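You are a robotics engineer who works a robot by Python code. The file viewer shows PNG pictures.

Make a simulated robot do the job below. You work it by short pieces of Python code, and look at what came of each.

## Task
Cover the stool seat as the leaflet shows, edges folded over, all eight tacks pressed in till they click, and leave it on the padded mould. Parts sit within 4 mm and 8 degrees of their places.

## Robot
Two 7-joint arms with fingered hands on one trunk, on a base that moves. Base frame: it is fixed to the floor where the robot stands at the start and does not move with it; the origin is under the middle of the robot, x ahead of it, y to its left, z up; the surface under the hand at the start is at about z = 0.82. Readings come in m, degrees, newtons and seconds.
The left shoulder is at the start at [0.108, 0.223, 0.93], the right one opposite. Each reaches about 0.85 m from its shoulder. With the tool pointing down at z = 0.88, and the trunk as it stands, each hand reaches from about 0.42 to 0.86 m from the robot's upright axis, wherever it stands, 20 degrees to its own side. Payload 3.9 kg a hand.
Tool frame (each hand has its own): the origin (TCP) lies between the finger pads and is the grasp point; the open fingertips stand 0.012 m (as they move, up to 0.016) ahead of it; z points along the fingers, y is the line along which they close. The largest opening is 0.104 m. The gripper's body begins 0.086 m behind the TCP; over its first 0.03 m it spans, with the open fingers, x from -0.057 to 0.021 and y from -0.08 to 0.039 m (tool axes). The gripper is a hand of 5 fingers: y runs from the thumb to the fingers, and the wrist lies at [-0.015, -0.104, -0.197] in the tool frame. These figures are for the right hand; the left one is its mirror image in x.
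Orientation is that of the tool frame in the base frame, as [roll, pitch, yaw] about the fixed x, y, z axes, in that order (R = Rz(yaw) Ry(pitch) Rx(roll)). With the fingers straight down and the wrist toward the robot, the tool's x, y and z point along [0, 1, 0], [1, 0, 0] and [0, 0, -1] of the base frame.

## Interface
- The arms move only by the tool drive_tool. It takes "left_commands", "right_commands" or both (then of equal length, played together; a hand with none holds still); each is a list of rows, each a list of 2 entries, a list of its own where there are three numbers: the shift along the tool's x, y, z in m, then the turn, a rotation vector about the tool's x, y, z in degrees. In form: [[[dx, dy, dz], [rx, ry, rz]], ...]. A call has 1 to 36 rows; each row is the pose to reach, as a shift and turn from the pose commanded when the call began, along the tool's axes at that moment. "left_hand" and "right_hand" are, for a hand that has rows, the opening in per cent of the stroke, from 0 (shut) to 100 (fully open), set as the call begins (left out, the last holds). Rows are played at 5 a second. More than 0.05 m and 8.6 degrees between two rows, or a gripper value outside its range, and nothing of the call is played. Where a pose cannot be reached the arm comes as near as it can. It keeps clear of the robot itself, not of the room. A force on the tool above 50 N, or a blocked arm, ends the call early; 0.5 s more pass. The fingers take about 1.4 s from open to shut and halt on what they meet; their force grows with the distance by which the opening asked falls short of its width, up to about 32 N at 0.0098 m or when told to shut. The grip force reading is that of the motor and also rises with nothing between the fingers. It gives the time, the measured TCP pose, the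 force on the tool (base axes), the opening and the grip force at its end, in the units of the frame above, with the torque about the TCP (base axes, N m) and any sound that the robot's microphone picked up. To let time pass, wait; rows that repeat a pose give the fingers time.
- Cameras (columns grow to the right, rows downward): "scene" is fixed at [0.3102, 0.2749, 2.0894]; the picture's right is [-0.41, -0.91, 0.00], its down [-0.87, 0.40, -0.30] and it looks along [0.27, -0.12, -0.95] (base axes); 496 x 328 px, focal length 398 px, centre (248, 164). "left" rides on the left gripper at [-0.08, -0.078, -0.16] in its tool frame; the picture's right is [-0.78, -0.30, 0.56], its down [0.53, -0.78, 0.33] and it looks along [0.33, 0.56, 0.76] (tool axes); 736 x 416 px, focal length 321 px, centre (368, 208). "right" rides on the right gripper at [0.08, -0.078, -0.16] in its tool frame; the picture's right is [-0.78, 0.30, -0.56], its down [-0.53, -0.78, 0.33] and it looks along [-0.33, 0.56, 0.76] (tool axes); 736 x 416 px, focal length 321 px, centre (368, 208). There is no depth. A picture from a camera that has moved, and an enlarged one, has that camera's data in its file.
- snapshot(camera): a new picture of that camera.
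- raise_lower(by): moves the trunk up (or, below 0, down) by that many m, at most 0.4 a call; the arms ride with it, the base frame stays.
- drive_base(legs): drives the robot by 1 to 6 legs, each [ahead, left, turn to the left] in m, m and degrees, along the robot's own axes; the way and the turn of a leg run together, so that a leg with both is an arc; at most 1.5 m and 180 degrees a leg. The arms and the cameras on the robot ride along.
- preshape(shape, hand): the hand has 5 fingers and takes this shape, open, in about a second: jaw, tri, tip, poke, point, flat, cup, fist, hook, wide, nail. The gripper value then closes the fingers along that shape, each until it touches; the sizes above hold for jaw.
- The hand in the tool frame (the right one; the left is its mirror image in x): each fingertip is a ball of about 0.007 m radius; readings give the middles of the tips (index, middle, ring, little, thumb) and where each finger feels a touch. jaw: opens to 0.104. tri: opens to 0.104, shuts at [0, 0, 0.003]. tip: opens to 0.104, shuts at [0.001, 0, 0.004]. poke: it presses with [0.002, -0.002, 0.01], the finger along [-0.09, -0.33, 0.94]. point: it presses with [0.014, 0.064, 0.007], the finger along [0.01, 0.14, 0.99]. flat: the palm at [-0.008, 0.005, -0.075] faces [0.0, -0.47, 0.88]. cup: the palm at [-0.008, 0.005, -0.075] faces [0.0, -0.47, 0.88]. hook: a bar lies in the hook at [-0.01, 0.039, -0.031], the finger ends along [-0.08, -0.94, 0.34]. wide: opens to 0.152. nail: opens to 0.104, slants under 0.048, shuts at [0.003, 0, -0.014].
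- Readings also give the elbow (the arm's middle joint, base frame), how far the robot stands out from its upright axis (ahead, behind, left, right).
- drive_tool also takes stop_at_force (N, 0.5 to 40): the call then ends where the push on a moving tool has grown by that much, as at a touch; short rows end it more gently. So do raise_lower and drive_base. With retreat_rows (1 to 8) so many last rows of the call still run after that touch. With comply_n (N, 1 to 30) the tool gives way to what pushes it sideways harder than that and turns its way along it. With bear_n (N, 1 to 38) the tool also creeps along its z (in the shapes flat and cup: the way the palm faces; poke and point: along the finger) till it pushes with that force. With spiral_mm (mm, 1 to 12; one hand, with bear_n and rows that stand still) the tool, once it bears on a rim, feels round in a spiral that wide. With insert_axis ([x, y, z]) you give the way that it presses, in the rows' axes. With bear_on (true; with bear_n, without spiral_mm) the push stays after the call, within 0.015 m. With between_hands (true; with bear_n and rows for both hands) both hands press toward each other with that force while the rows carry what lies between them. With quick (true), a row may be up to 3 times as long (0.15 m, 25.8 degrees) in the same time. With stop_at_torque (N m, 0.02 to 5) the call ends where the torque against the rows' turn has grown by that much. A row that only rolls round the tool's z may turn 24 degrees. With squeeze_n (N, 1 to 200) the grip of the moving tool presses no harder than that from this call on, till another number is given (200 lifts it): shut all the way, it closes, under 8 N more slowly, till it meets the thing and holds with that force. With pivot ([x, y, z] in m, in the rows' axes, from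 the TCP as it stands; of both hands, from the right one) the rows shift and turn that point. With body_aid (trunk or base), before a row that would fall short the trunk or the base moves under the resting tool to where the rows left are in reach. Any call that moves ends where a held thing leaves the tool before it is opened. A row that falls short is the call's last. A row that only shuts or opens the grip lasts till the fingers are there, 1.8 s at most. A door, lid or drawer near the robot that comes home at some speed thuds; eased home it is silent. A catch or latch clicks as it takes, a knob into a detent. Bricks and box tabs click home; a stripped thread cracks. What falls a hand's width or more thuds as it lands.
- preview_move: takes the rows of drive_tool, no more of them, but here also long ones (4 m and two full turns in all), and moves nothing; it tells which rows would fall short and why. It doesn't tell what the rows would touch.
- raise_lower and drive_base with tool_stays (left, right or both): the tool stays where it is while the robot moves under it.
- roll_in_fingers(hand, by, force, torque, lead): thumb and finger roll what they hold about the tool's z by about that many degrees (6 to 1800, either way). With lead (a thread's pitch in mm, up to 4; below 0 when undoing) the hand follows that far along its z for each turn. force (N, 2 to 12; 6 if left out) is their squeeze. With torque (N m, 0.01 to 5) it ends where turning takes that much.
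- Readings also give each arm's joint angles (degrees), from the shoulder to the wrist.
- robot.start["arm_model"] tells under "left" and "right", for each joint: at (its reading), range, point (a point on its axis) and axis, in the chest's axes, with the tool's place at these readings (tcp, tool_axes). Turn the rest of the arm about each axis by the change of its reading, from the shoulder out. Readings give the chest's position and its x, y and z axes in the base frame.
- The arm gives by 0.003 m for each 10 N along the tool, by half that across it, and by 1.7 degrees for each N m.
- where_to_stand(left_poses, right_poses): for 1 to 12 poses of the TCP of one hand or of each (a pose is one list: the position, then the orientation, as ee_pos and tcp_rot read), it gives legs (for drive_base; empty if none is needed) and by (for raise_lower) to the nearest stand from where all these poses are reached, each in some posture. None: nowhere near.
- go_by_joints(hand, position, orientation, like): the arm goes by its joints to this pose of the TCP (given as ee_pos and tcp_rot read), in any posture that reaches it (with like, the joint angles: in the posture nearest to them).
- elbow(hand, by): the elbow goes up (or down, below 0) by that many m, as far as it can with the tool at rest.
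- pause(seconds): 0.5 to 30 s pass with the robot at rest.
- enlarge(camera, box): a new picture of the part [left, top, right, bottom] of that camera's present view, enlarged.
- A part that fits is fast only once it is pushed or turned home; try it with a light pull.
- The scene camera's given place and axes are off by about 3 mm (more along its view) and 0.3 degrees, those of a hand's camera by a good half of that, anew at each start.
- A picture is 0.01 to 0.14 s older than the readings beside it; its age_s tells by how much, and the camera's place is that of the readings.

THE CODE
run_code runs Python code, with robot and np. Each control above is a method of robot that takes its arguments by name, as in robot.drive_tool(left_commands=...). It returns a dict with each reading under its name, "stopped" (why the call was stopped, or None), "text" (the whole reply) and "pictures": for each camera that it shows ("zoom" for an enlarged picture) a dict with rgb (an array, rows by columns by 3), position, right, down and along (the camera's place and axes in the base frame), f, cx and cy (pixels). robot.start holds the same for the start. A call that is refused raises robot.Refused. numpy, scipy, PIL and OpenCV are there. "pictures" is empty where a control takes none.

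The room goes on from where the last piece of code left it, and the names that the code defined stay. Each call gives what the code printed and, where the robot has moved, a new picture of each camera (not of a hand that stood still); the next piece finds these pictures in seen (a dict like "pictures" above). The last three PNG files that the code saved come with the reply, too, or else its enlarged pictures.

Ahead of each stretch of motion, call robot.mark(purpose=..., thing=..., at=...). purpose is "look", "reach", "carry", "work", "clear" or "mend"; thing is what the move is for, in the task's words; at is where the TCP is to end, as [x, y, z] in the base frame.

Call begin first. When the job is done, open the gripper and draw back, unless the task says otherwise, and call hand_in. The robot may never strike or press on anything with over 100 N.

Request:
begin()

```text
The code runs in /workdir/runs/start0.
clock: 0.0
left_ee_pos: [0.4729, 0.2077, 1.1204]
left_tcp_rot: [180.0, 0.0, 90.1]
left_force: [0.1, 0.1, 0.7]
left_torque: [0.02, 0.0, -0.02]
left_width: 0.1037
left_grip_force: 0.0
left_shape: jaw
left_fingertips: [[-0.0064, 0.0579, 0.0032], [0.0109, 0.0589, 0.0043], [0.0283, 0.0597, 0.0006], [0.0433, 0.0567, -0.0194], [-0.0001, -0.0591, 0.0024]]
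left_joint angles: [151.7, 41.3, -66.6, 93.3, 94.8, -115.9, 53.6]
left_elbow: [0.2953, 0.4268, 1.1057]
right_ee_pos: [0.4695, -0.2083, 1.0861]
right_tcp_rot: [-179.9, 0.0, 90.0]
right_force: [0.1, 0.7, 0.0]
right_torque: [0.02, -0.03, 0.0]
right_width: 0.1036
right_grip_force: 0.1
right_shape: jaw
right_fingertips: [[0.0057, 0.0583, 0.0031], [-0.0116, 0.0594, 0.004], [-0.0277, 0.0592, 0.0], [-0.0433, 0.0572, -0.0193], [0.0003, -0.0591, 0.0026]]
right_joint angles: [145.3, 45.3, -62.3, 101.2, -86.3, 115.7, -123.5]
right_elbow: [0.2992, -0.4429, 1.0747]
trunk travel left (down, up): [-0.075, 0.316]
robot x, y, heading: [0.0025, 0.0004, -0.1]
stands out: [0.548, 0.448, 0.508, 0.517]
chest position: [0.0786, 0.0042, 0.9446]
chest axes: [[0.935, -0.0012, -0.3546], [-0.0002, 1.0, -0.004], [0.3546, 0.0038, 0.935]]
at 0 s; pictures: scene, right, left
```

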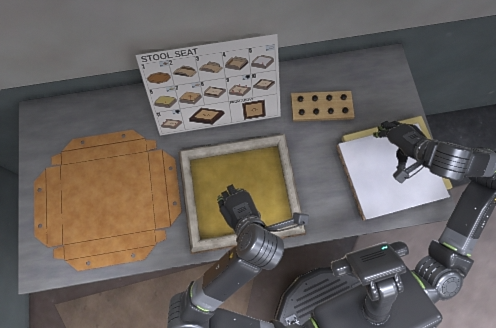

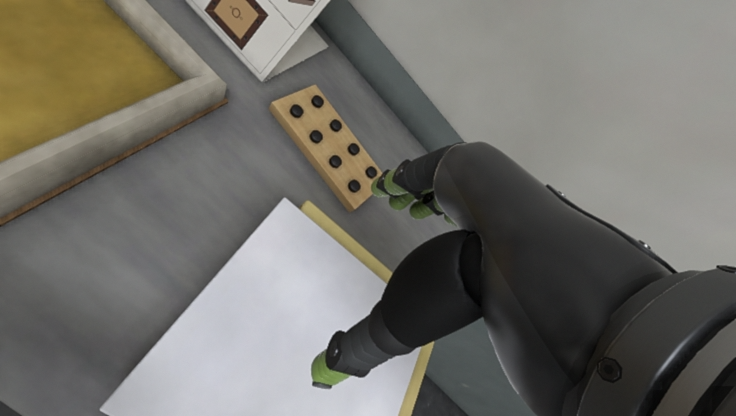

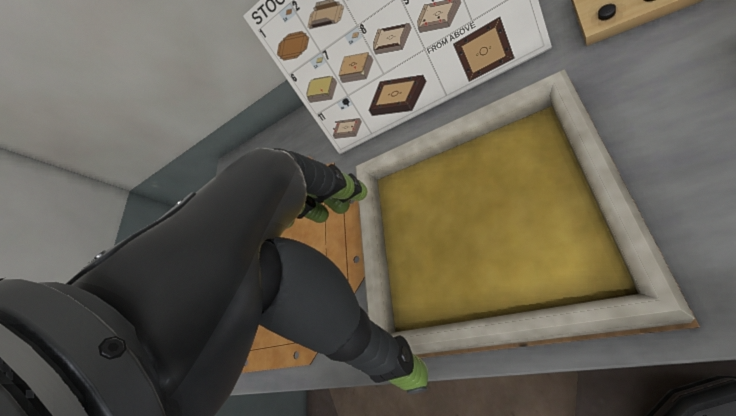

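```python
import numpy as np
from PIL import Image
print(robot.start.keys())
print(robot.start['arm_model'])
def zoom(cam,box,name):
    r=robot.enlarge(camera=cam,box=box)
    p=r['pictures']['zoom']
    Image.fromarray(p['rgb']).save(name)
    print(p['rgb'].shape,{k:v for k,v in p.items() if k!='rgb'})
    return p
z1=zoom('scene',[130,30,290,140],'a.png')
z2=zoom('left',[240,0,560,160],'b.png')
z3=zoom('scene',[280,80,470,230],'c.png')
```

```text
dict_keys(['stopped', 'text', 'clock', 'left_ee_pos', 'left_tcp_rot', 'left_force', 'left_torque', 'left_width', 'left_grip_force', 'left_shape', 'left_fingertips', 'left_joint angles', 'left_elbow', 'right_ee_pos', 'right_tcp_rot', 'right_force', 'right_torque', 'right_width', 'right_grip_force', 'right_shape', 'right_fingertips', 'right_joint angles', 'right_elbow', 'trunk travel left (down, up)', 'robot x, y, heading', 'stands out', 'chest position', 'chest axes', 'pictures', 'arm_model'])
{'left': {'at': [151.68, 41.33, -66.58, 93.34, 94.79, -115.91, 53.59], 'range': [[-66.0, 170.0], [-23.0, 147.0], [-147.0, 147.0], [2.0, 144.0], [-164.0, 164.0], [-115.0, 115.0], [-172.0, 172.0]], 'point': [[0.0316, 0.1498, -0.0037], [0.0315, 0.2193, -0.0034], [0.0658, 0.284, 0.0621], [0.1444, 0.4212, 0.2294], [0.1427, 0.363, 0.3093], [0.1244, 0.2131, 0.4489], [0.1712, 0.2134, 0.42]], 'axis': [[0.0014, -1.0, -0.0038], [-0.885, -0.003, 0.4657], [-0.3487, -0.6584, -0.667], [0.9347, -0.2964, -0.1961], [0.0887, 0.7289, -0.6788], [-0.4211, -0.5901, -0.6888], [-0.8507, -0.0064, 0.5256]], 'slides': [False, False, False, False, False, False, False], 'tcp': [0.2934, 0.1997, 0.3029], 'tool_axes': [[-0.0032, 1.0, 0.007], [0.9317, 0.0005, 0.3631], [0.3631, 0.0077, -0.9317]]}, 'right': {'at': [145.31, 45.29, -62.33, 101.24, -86.32, 115.72, -123.46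], 'range': [[-66.0, 170.0], [-23.0, 147.0], [-147.0, 147.0], [2.0, 144.0], [-164.0, 164.0], [-115.0, 115.0], [-172.0, 172.0]], 'point': [[0.032, -0.1573, -0.0049], [0.0321, -0.2268, -0.0051], [0.071, -0.2968, 0.0519], [0.1611, -0.4477, 0.2005], [0.1582, -0.387, 0.2784], [0.1359, -0.2334, 0.4132], [0.1827, -0.2331, 0.3843]], 'axis': [[0.0014, -1.0, -0.0038], [0.8278, 0.0033, -0.561], [0.3957, -0.7123, 0.5797], [-0.9178, -0.3288, 0.2225], [-0.1087, 0.7471, 0.6558], [-0.4399, 0.5554, -0.7057], [0.8503, 0.0048, -0.5263]], 'slides': [False, False, False, False, False, False, False], 'tcp': [0.3047, -0.2171, 0.2673], 'tool_axes': [[-0.0015, 1.0, 0.0067], [0.932, -0.001, 0.3624], [0.3624, 0.0068, -0.932]]}}
(328, 496, 3) {'position': array([0.3102, 0.2749, 2.0894]), 'right': array([-0.4146, -0.91  ,  0.    ]), 'down': array([-0.8681,  0.3955, -0.3001]), 'along': array([ 0.2731, -0.1244, -0.9539]), 'f': 1185.1, 'cx': 361.3, 'cy': 399.6, 'age_s': 0.041}
(416, 736, 3) {'position': array([0.3942, 0.1273, 1.2793]), 'right': array([-0.2979, -0.7756, -0.5566]), 'down': array([-0.7773,  0.5355, -0.3303]), 'along': array([ 0.5542,  0.3341, -0.7624]), 'f': 737.9, 'cx': 294.4, 'cy': 478.4, 'age_s': 0.028}
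(328, 496, 3) {'position': array([0.3102, 0.2749, 2.0894]), 'right': array([-0.4146, -0.91  ,  0.    ]), 'down': array([-0.8681,  0.3955, -0.3001]), 'along': array([ 0.2731, -0.1244, -0.9539]), 'f': 869.1, 'cx': -29.7, 'cy': 183.7, 'age_s': 0.041}
at 0 s; pictures: a.png, b.png, c.png
```

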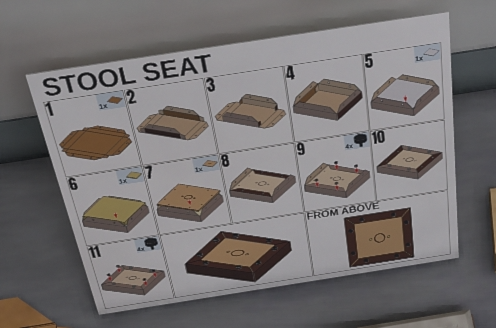

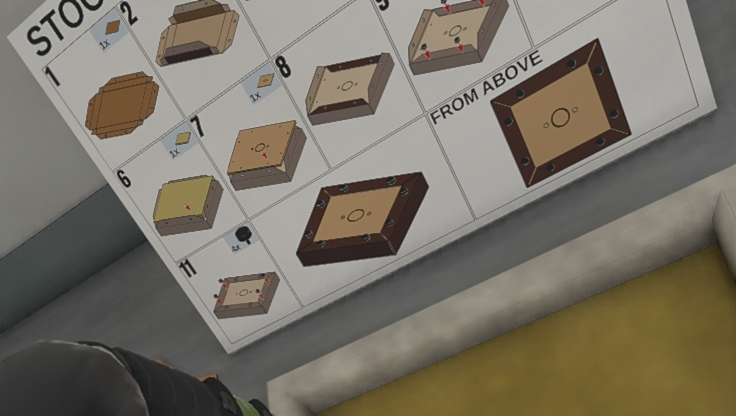

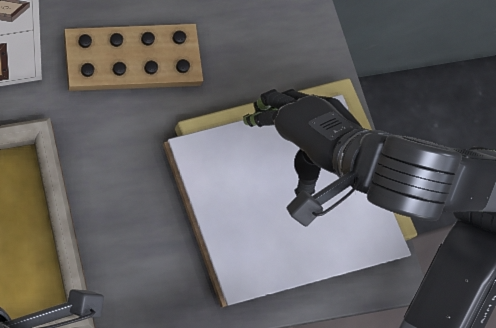

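```python
def zoom(cam,box,name,scale=2):
    r=robot.enlarge(camera=cam,box=box)
    p=r['pictures']['zoom']
    im=Image.fromarray(p['rgb'])
    im=im.resize((int(im.width*scale),int(im.height*scale)),Image.LANCZOS)
    im.save(name)
    return p
z1=zoom('scene',[138,50,212,99],'a.png')
z2=zoom('scene',[205,40,279,89],'b.png')
z3=zoom('scene',[145,85,219,134],'c.png')
```

```text
at 0 s; pictures: a.png, b.png, c.png
```

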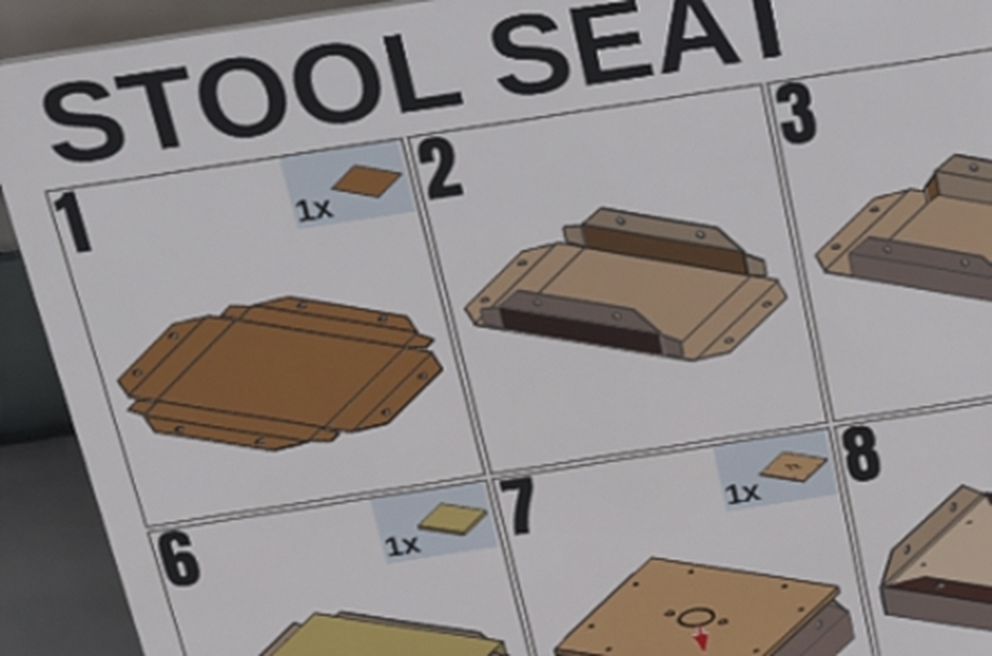

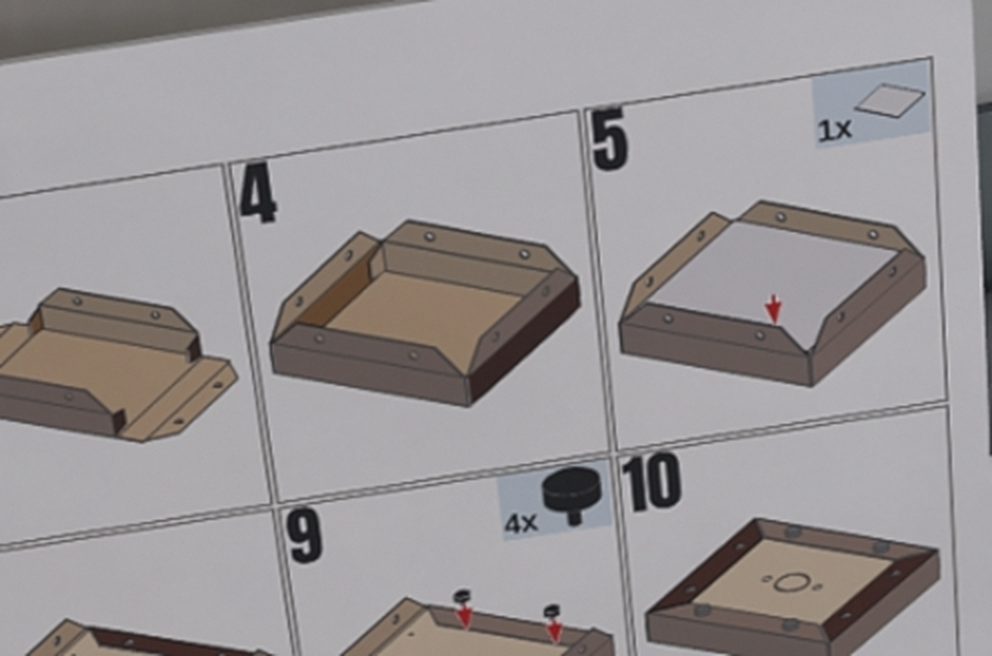

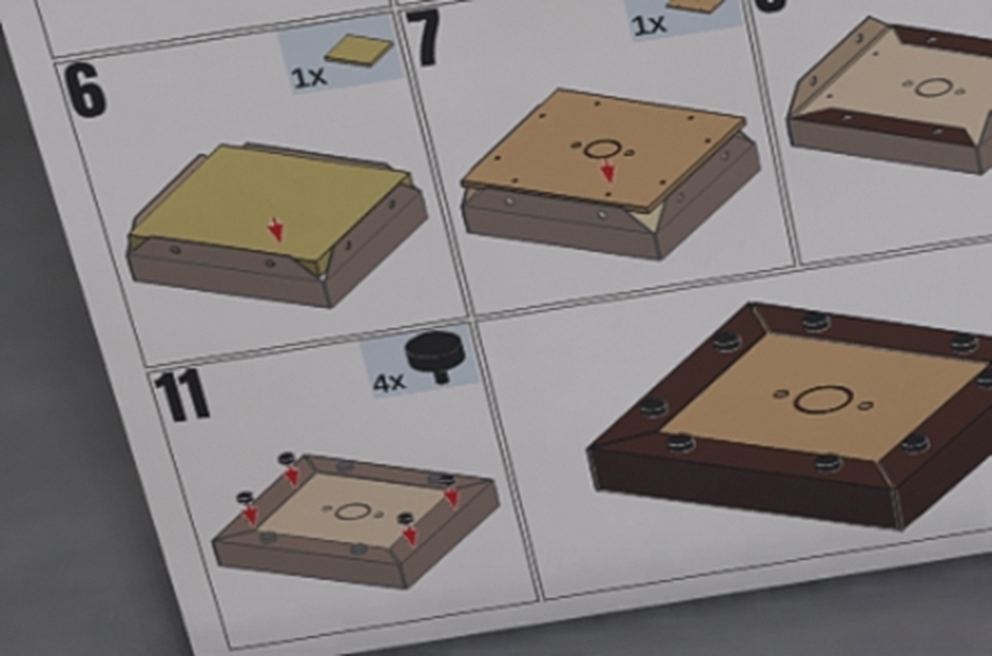

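```python
z1=zoom('scene',[205,72,285,125],'a.png')
z2=zoom('scene',[15,120,205,280],'b.png')
z3=zoom('scene',[160,125,330,265],'c.png')
```

```text
at 0 s; pictures: a.png, b.png, c.png
```

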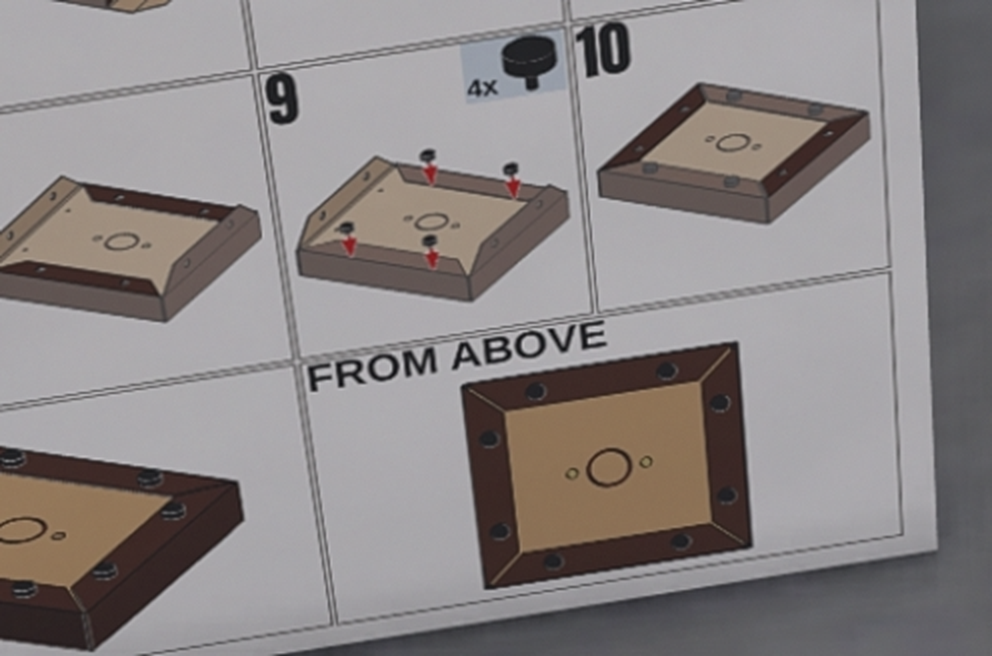

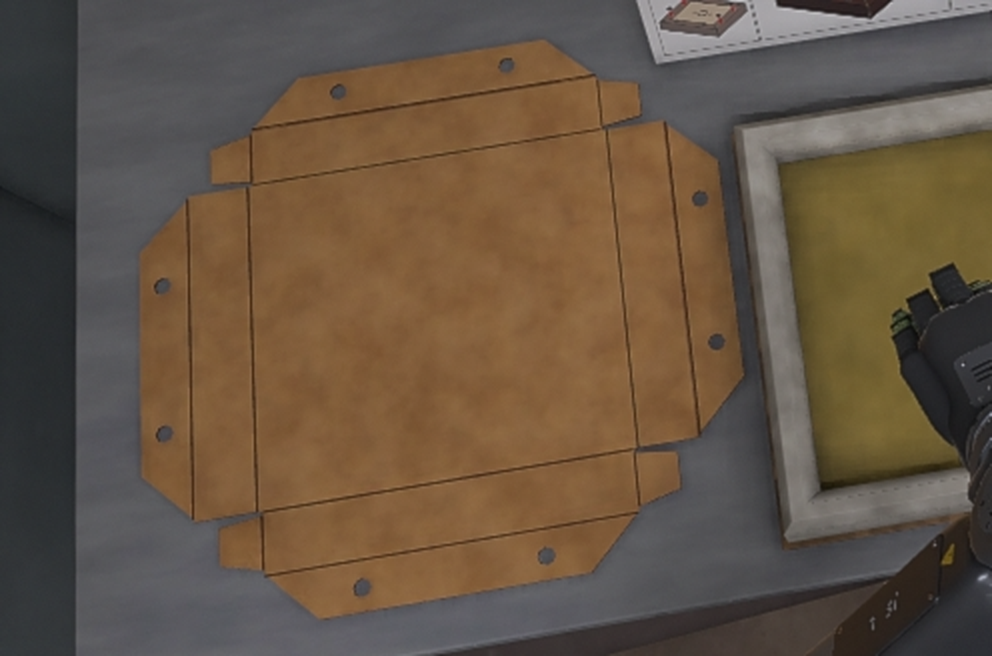

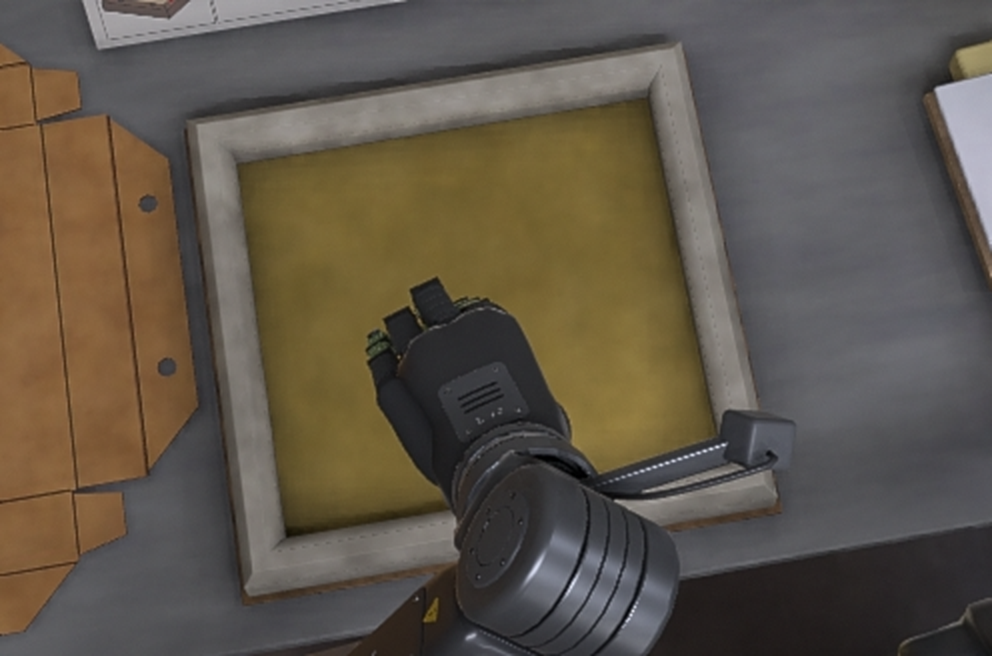

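```python
z1=zoom('scene',[330,110,400,160],'a.png')
z2=zoom('scene',[340,170,420,230],'b.png')
z3=zoom('right',[230,60,450,260],'c.png',1.5)
```

```text
at 0 s; pictures: a.png, b.png, c.png
```

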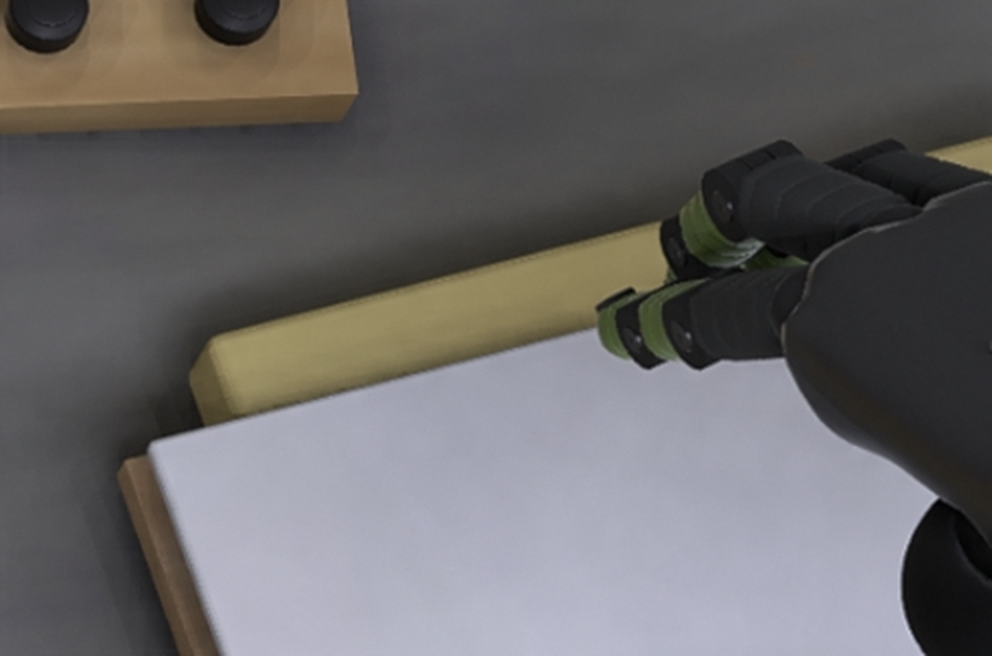

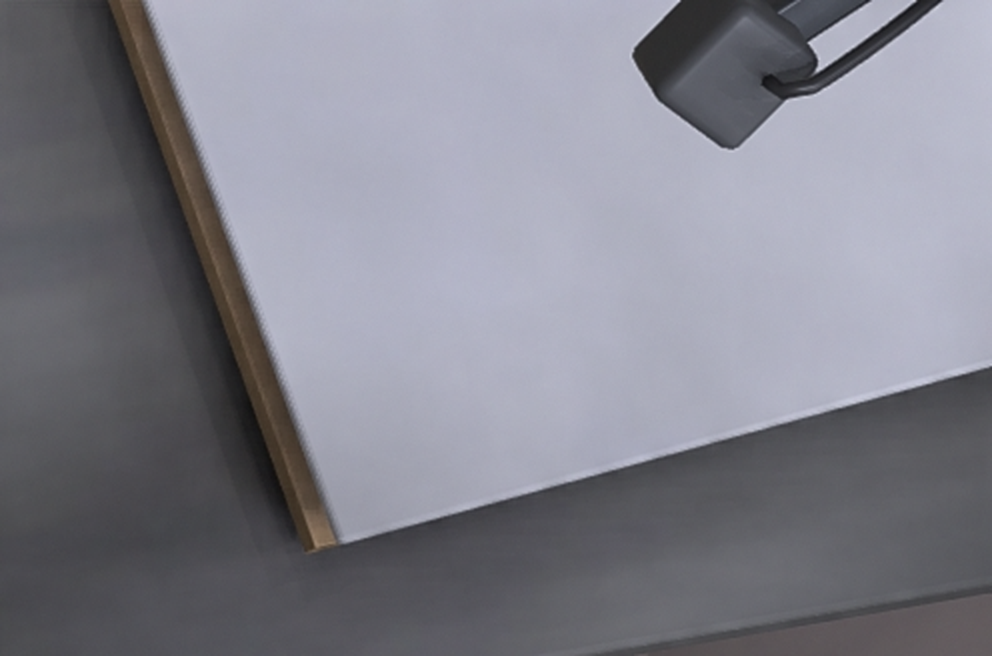

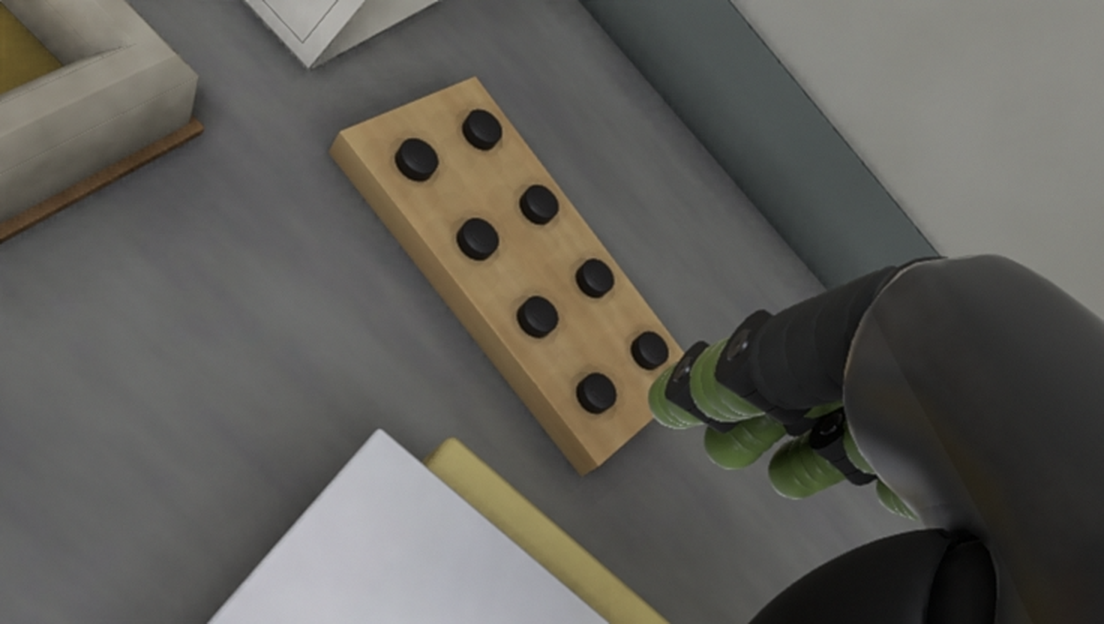

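```python
z1=zoom('scene',[395,105,480,200],'a.png')
z2=zoom('right',[330,260,520,416],'b.png',1.5)
z3=zoom('right',[0,0,330,260],'c.png',1.5)
```

```text
at 0 s; pictures: a.png, b.png, c.png
```

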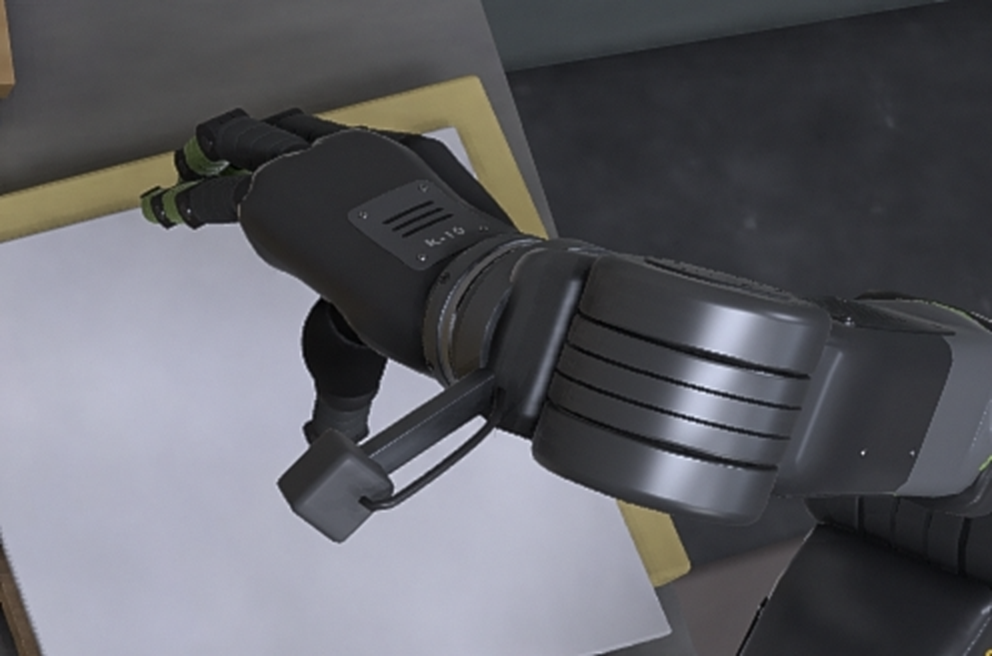

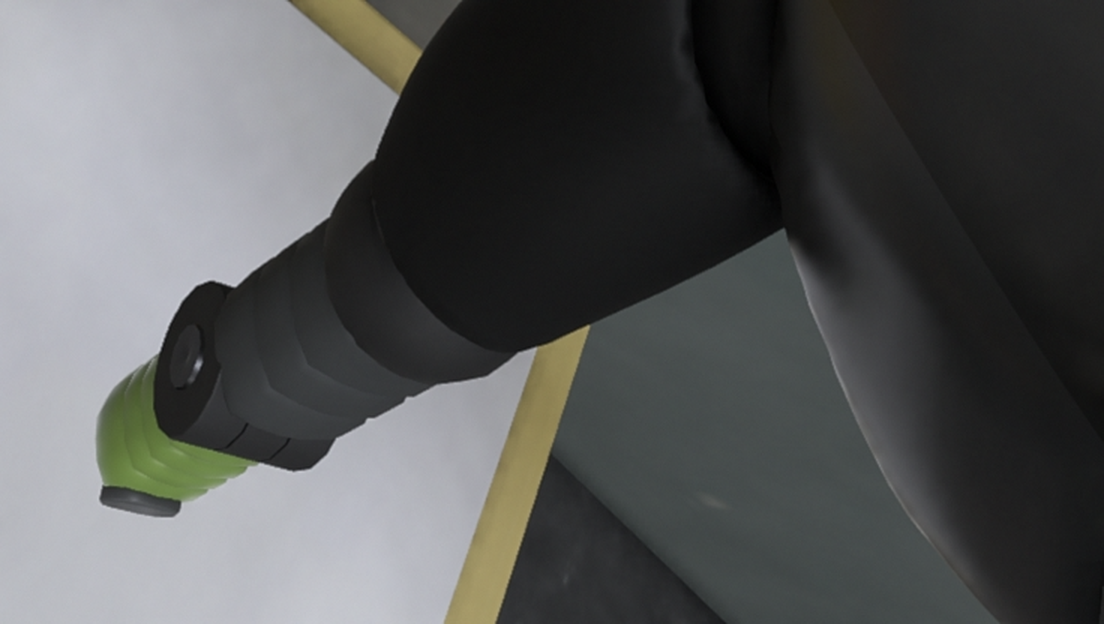

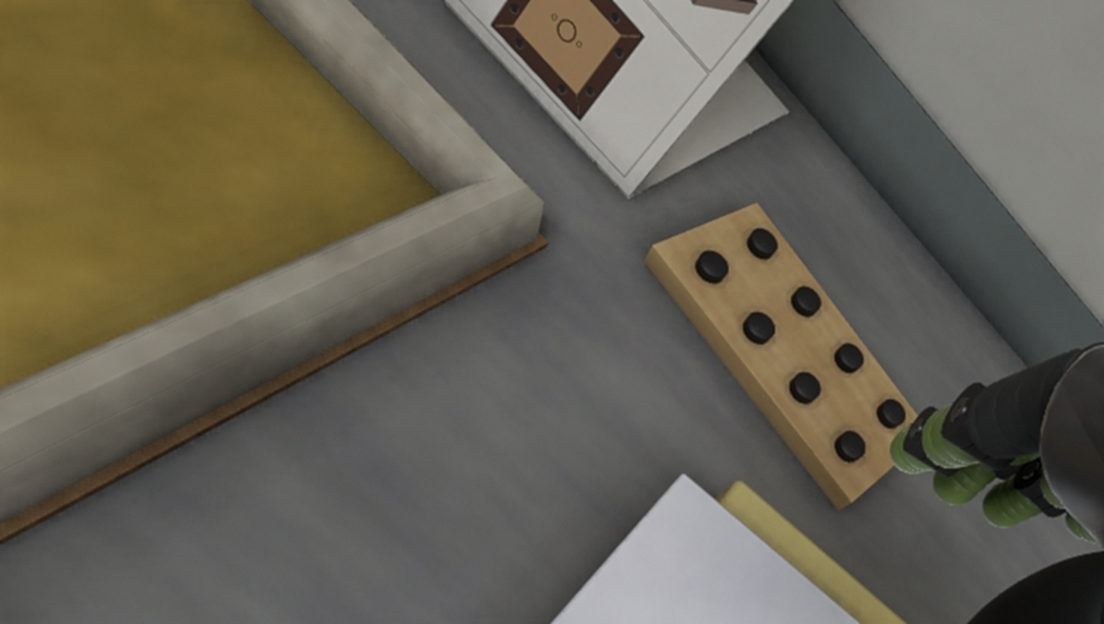

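```python
import cv2
from scipy.spatial.transform import Rotation as Rot
np.set_printoptions(precision=4,suppress=True,linewidth=160)
P0=robot.start['pictures']
def ray(p,u,v):
    d=np.array(p['along'])+np.array(p['right'])*(u-p['cx'])/p['f']+np.array(p['down'])*(v-p['cy'])/p['f']
    return np.array(p['position']),d/np.linalg.norm(d)
def onz(p,u,v,z):
    o,d=ray(p,u,v); return o+d*(z-o[2])/d[2]
def proj(p,X):
    X=np.asarray(X,float)-np.array(p['position'])
    a=X@np.array(p['along'])
    return np.stack([p['cx']+p['f']*(X@np.array(p['right']))/a,p['cy']+p['f']*(X@np.array(p['down']))/a],-1)
def tri(*obs):
    A=np.zeros((3,3));b=np.zeros(3);R=[]
    for p,u,v in obs:
        o,d=ray(p,u,v);M=np.eye(3)-np.outer(d,d);A+=M;b+=M@o;R.append((M,o))
    X=np.linalg.solve(A,b)
    return X,[round(float(np.linalg.norm(M@(X-o))),4) for M,o in R]
def zoom(cam,box,name=None,scale=2):
    r=robot.enlarge(camera=cam,box=box)
    p=dict(r['pictures']['zoom'])
    im=Image.fromarray(p['rgb'])
    W,H=int(im.width*scale),int(im.height*scale)
    im=im.resize((W,H),Image.LANCZOS)
    if name: im.save(name)
    p['rgb']=np.array(im);p['f']*=scale;p['cx']=p['cx']*scale;p['cy']=p['cy']*scale
    return p
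Zc=zoom('scene',[15,120,205,280])
Zm=zoom('scene',[160,125,330,265])
Zs=zoom('scene',[280,80,470,230],'a.png')
Zr=zoom('right',[0,0,330,260],None,1.5)
Zr2=zoom('right',[230,60,450,260],None,1.5)
for k in P0: print(k,{a:b for a,b in P0[k].items() if a!='rgb'})
# cover corners
for n,(u,v) in dict(a=(249,186),b=(606,128),c=(637,448),d=(259,512),wa=(252,129),wb=(596,75),fa=(298,78),fb=(544,40),wr1=(666,122),wr2=(699,435),fr1=(717,159),fr2=(744,373),wn1=(639,512),wn2=(264,574),fn1=(593,572),fn2=(322,618),wl1=(188,198),wl2=(194,520),fl1=(141,251),fl2=(141,475),h1=(338,92),h2=(506,65),h3=(700,199),h4=(716,342),h5=(546,556),h6=(362,588),h7=(164,434),h8=(162,286)).items():
    print(n,onz(Zc,u,v,0.82))
print('mould far right base',tri((Zr,547,243),(Zm,684,46)))
print('mould inner far right',tri((Zr,440,194),(Zm,649,98)))
print('wad far left',tri((Zr2,379,430),(Zs,336,280)))
print('foam far left',tri((Zr2,450,438),(Zs,360,244)))
print('holder',tri((Zr2,341,133),(Zs,137,173)),tri((Zr2,476,77),(Zs,130,57)))
```

```text
scene {'position': array([0.3102, 0.2749, 2.0894]), 'right': array([-0.4146, -0.91  ,  0.    ]), 'down': array([-0.8681,  0.3955, -0.3001]), 'along': array([ 0.2731, -0.1244, -0.9539]), 'f': 397.5, 'cx': 248.0, 'cy': 164.0, 'age_s': 0.041}
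right {'position': array([ 0.3921, -0.1272,  1.2458]), 'right': array([ 0.2962, -0.7748,  0.5584]), 'down': array([-0.7777, -0.5351, -0.3299]), 'along': array([ 0.5544, -0.3366, -0.7612]), 'f': 320.8, 'cx': 368.0, 'cy': 208.0, 'age_s': 0.032}
left {'position': array([0.3942, 0.1273, 1.2793]), 'right': array([-0.2979, -0.7756, -0.5566]), 'down': array([-0.7773,  0.5355, -0.3303]), 'along': array([ 0.5542,  0.3341, -0.7624]), 'f': 320.8, 'cx': 368.0, 'cy': 208.0, 'age_s': 0.028}
a [0.9289 0.6813 0.82  ]
b [0.8554 0.399  0.82  ]
c [0.5977 0.468  0.82  ]
d [0.672  0.7492 0.82  ]
wa [0.9756 0.665  0.82  ]
wb [0.9029 0.3904 0.82  ]
fa [1.0033 0.6172 0.82  ]
fb [0.9506 0.4193 0.82  ]
wr1 [0.8398 0.352  0.82  ]
wr2 [0.5871 0.4206 0.82  ]
fr1 [0.7923 0.3254 0.82  ]
fr2 [0.618  0.3707 0.82  ]
wn1 [0.551  0.4838 0.82  ]
wn2 [0.6255 0.7591 0.82  ]
fn1 [0.5234 0.5314 0.82  ]
fn2 [0.5762 0.7287 0.82  ]
wl1 [0.9396 0.7294 0.82  ]
wl2 [0.6868 0.7963 0.82  ]
fl1 [0.9119 0.7761 0.82  ]
fl2 [0.737  0.8241 0.82  ]
h1 [0.9775 0.5906 0.82  ]
h2 [0.9425 0.4557 0.82  ]
h3 [0.7661 0.3505 0.82  ]
h4 [0.6503 0.3817 0.82  ]
h5 [0.5494 0.5599 0.82  ]
h6 [0.5848 0.6946 0.82  ]
h7 [0.7605 0.7993 0.82  ]
h8 [0.8766 0.7686 0.82  ]
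mould far right base (array([ 0.7109, -0.0453,  0.8313]), [0.0023, 0.0023])
mould inner far right (array([0.676 , 0.0018, 0.8596]), [0.0031, 0.0031])
wad far left (array([ 0.5953, -0.1755,  0.8841]), [0.0007, 0.0007])
foam far left (array([ 0.6128, -0.2045,  0.8818]), [0.0024, 0.0024])
holder (array([ 0.7484, -0.0929,  0.8415]), [0.0003, 0.0003]) (array([ 0.8393, -0.1308,  0.8438]), [0.0013, 0.0013])
at 0 s; pictures: a.png
```

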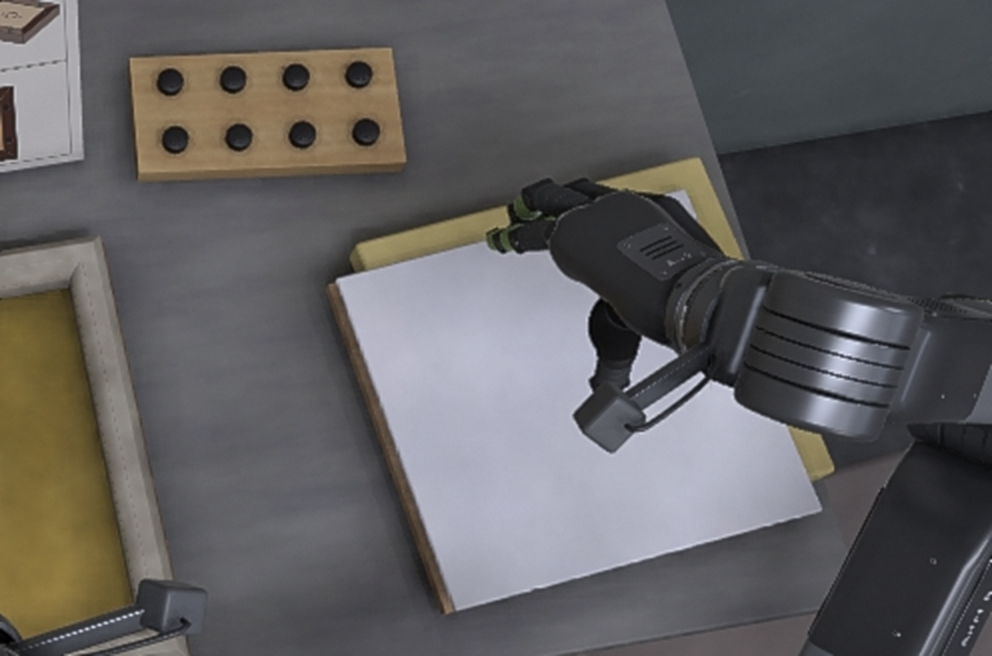

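```python
Zl1=zoom('left',[230,290,400,390],'a.png',1.5)
Zl2=zoom('left',[290,150,460,300],'b.png',1.5)
Zl3=zoom('left',[560,240,736,360],'c.png',1.5)
```

```text
at 0 s; pictures: a.png, b.png, c.png
```

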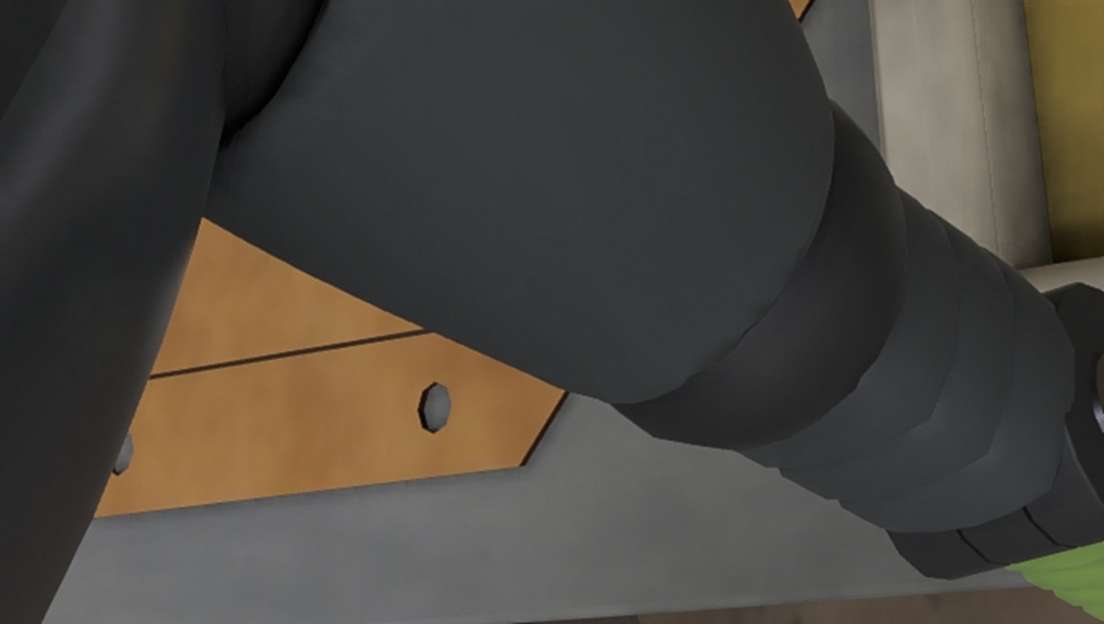

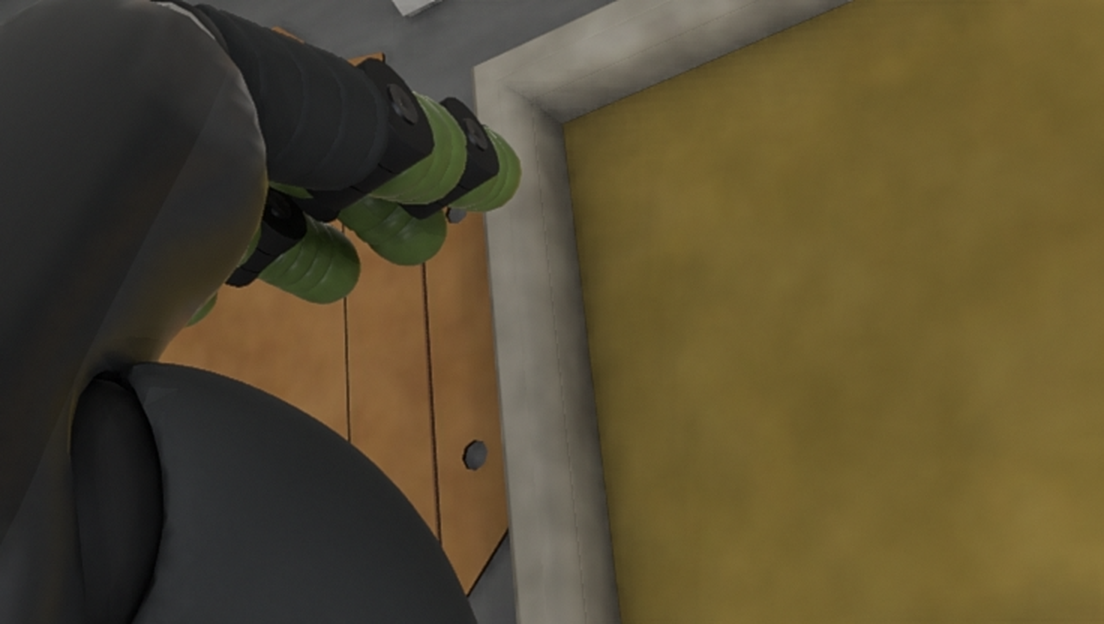

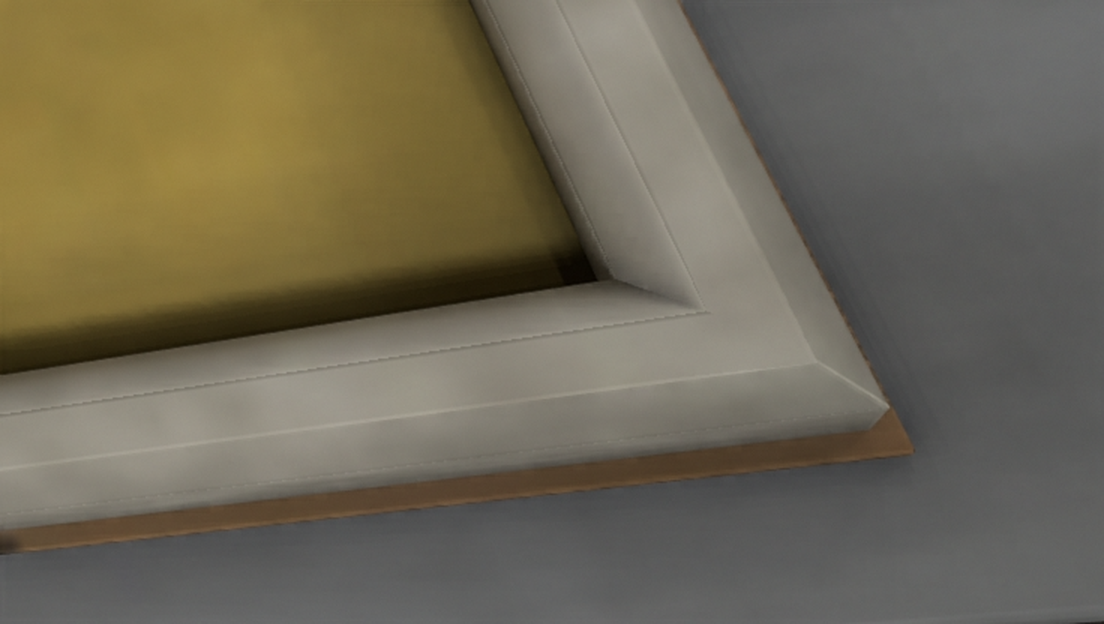

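```python
print('hole5',tri((Zl1,435,407),(Zc,546,556)))
print('fn1',tri((Zl1,524,465),(Zc,593,572)))
print('hole4',tri((Zl2,475,455),(Zc,716,342)))
Zm1=zoom('scene',[255,128,305,161],'a.png')
Zm2=zoom('scene',[175,225,225,258],'b.png')
Zl4=zoom('left',[490,55,620,130],'c.png',1.5)
```

```text
hole5 (array([0.5467, 0.5584, 0.8274]), [0.0013, 0.0013])
fn1 (array([0.5208, 0.53  , 0.8274]), [0.0013, 0.0013])
hole4 (array([0.6473, 0.3822, 0.8253]), [0.0018, 0.0018])
at 0 s; pictures: a.png, b.png, c.png
```

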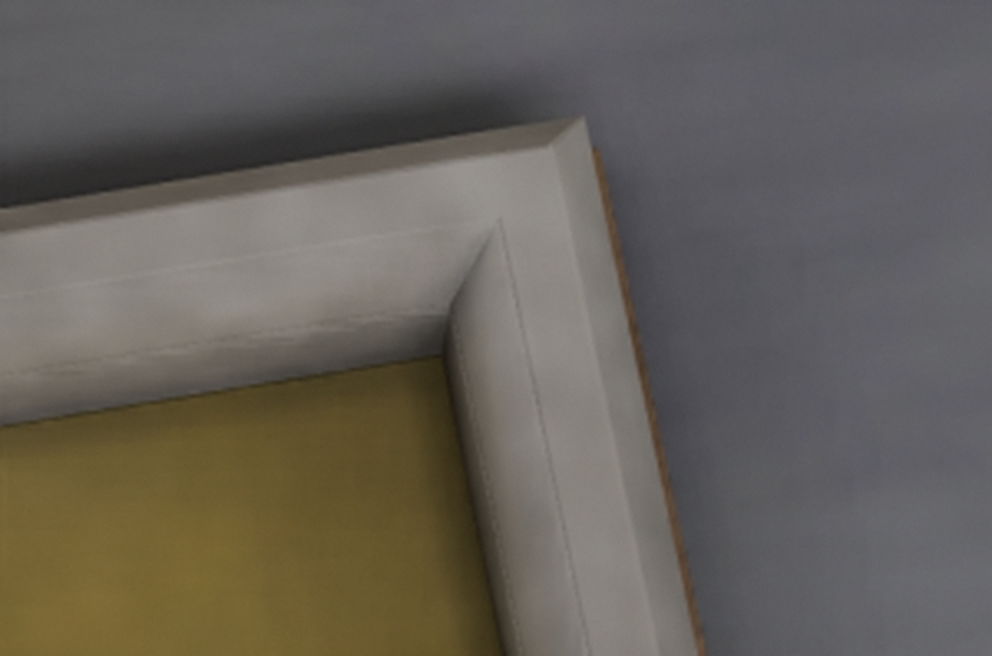

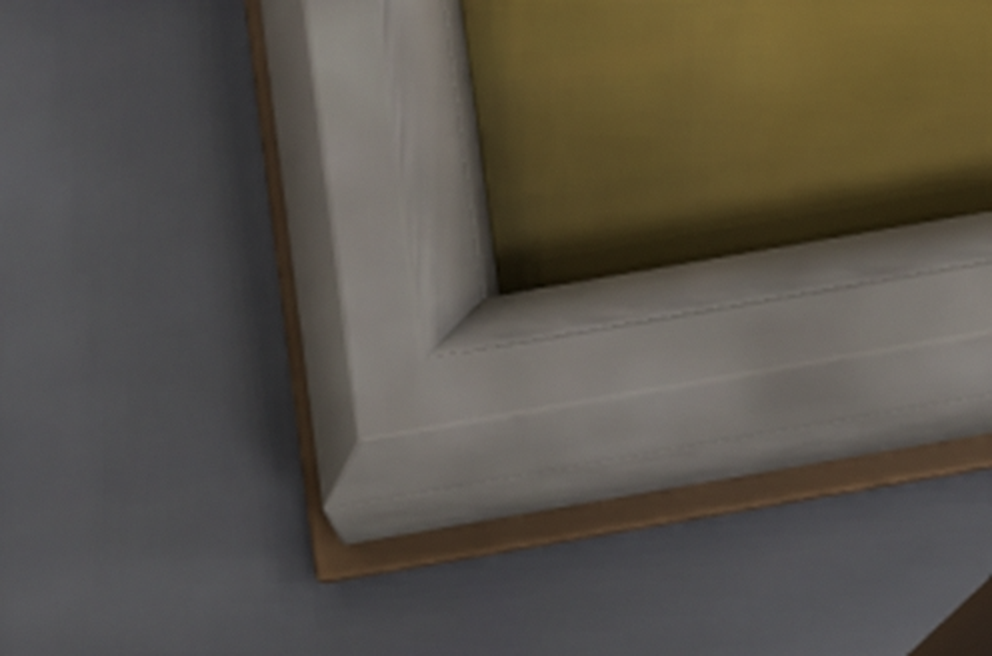

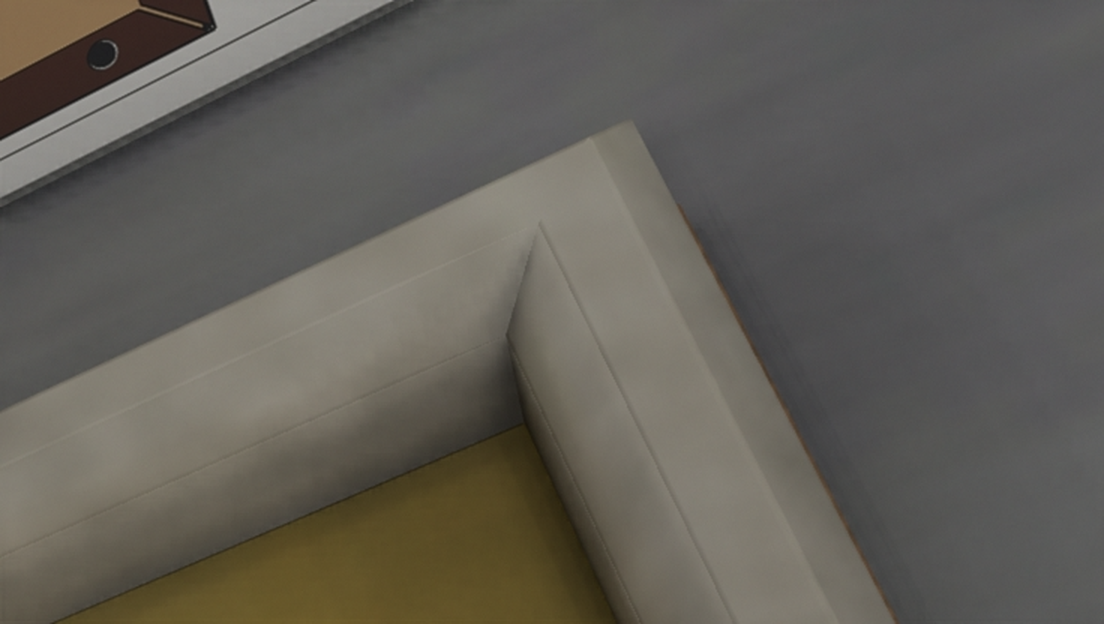

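```python
Zr3=zoom('right',[120,50,250,125],'a.png',1.5)
Zm3=zoom('scene',[172,140,222,173],'b.png')
Zl5=zoom('left',[350,300,480,375],'c.png',1.5)
```

```text
at 0 s; pictures: a.png, b.png, c.png
```

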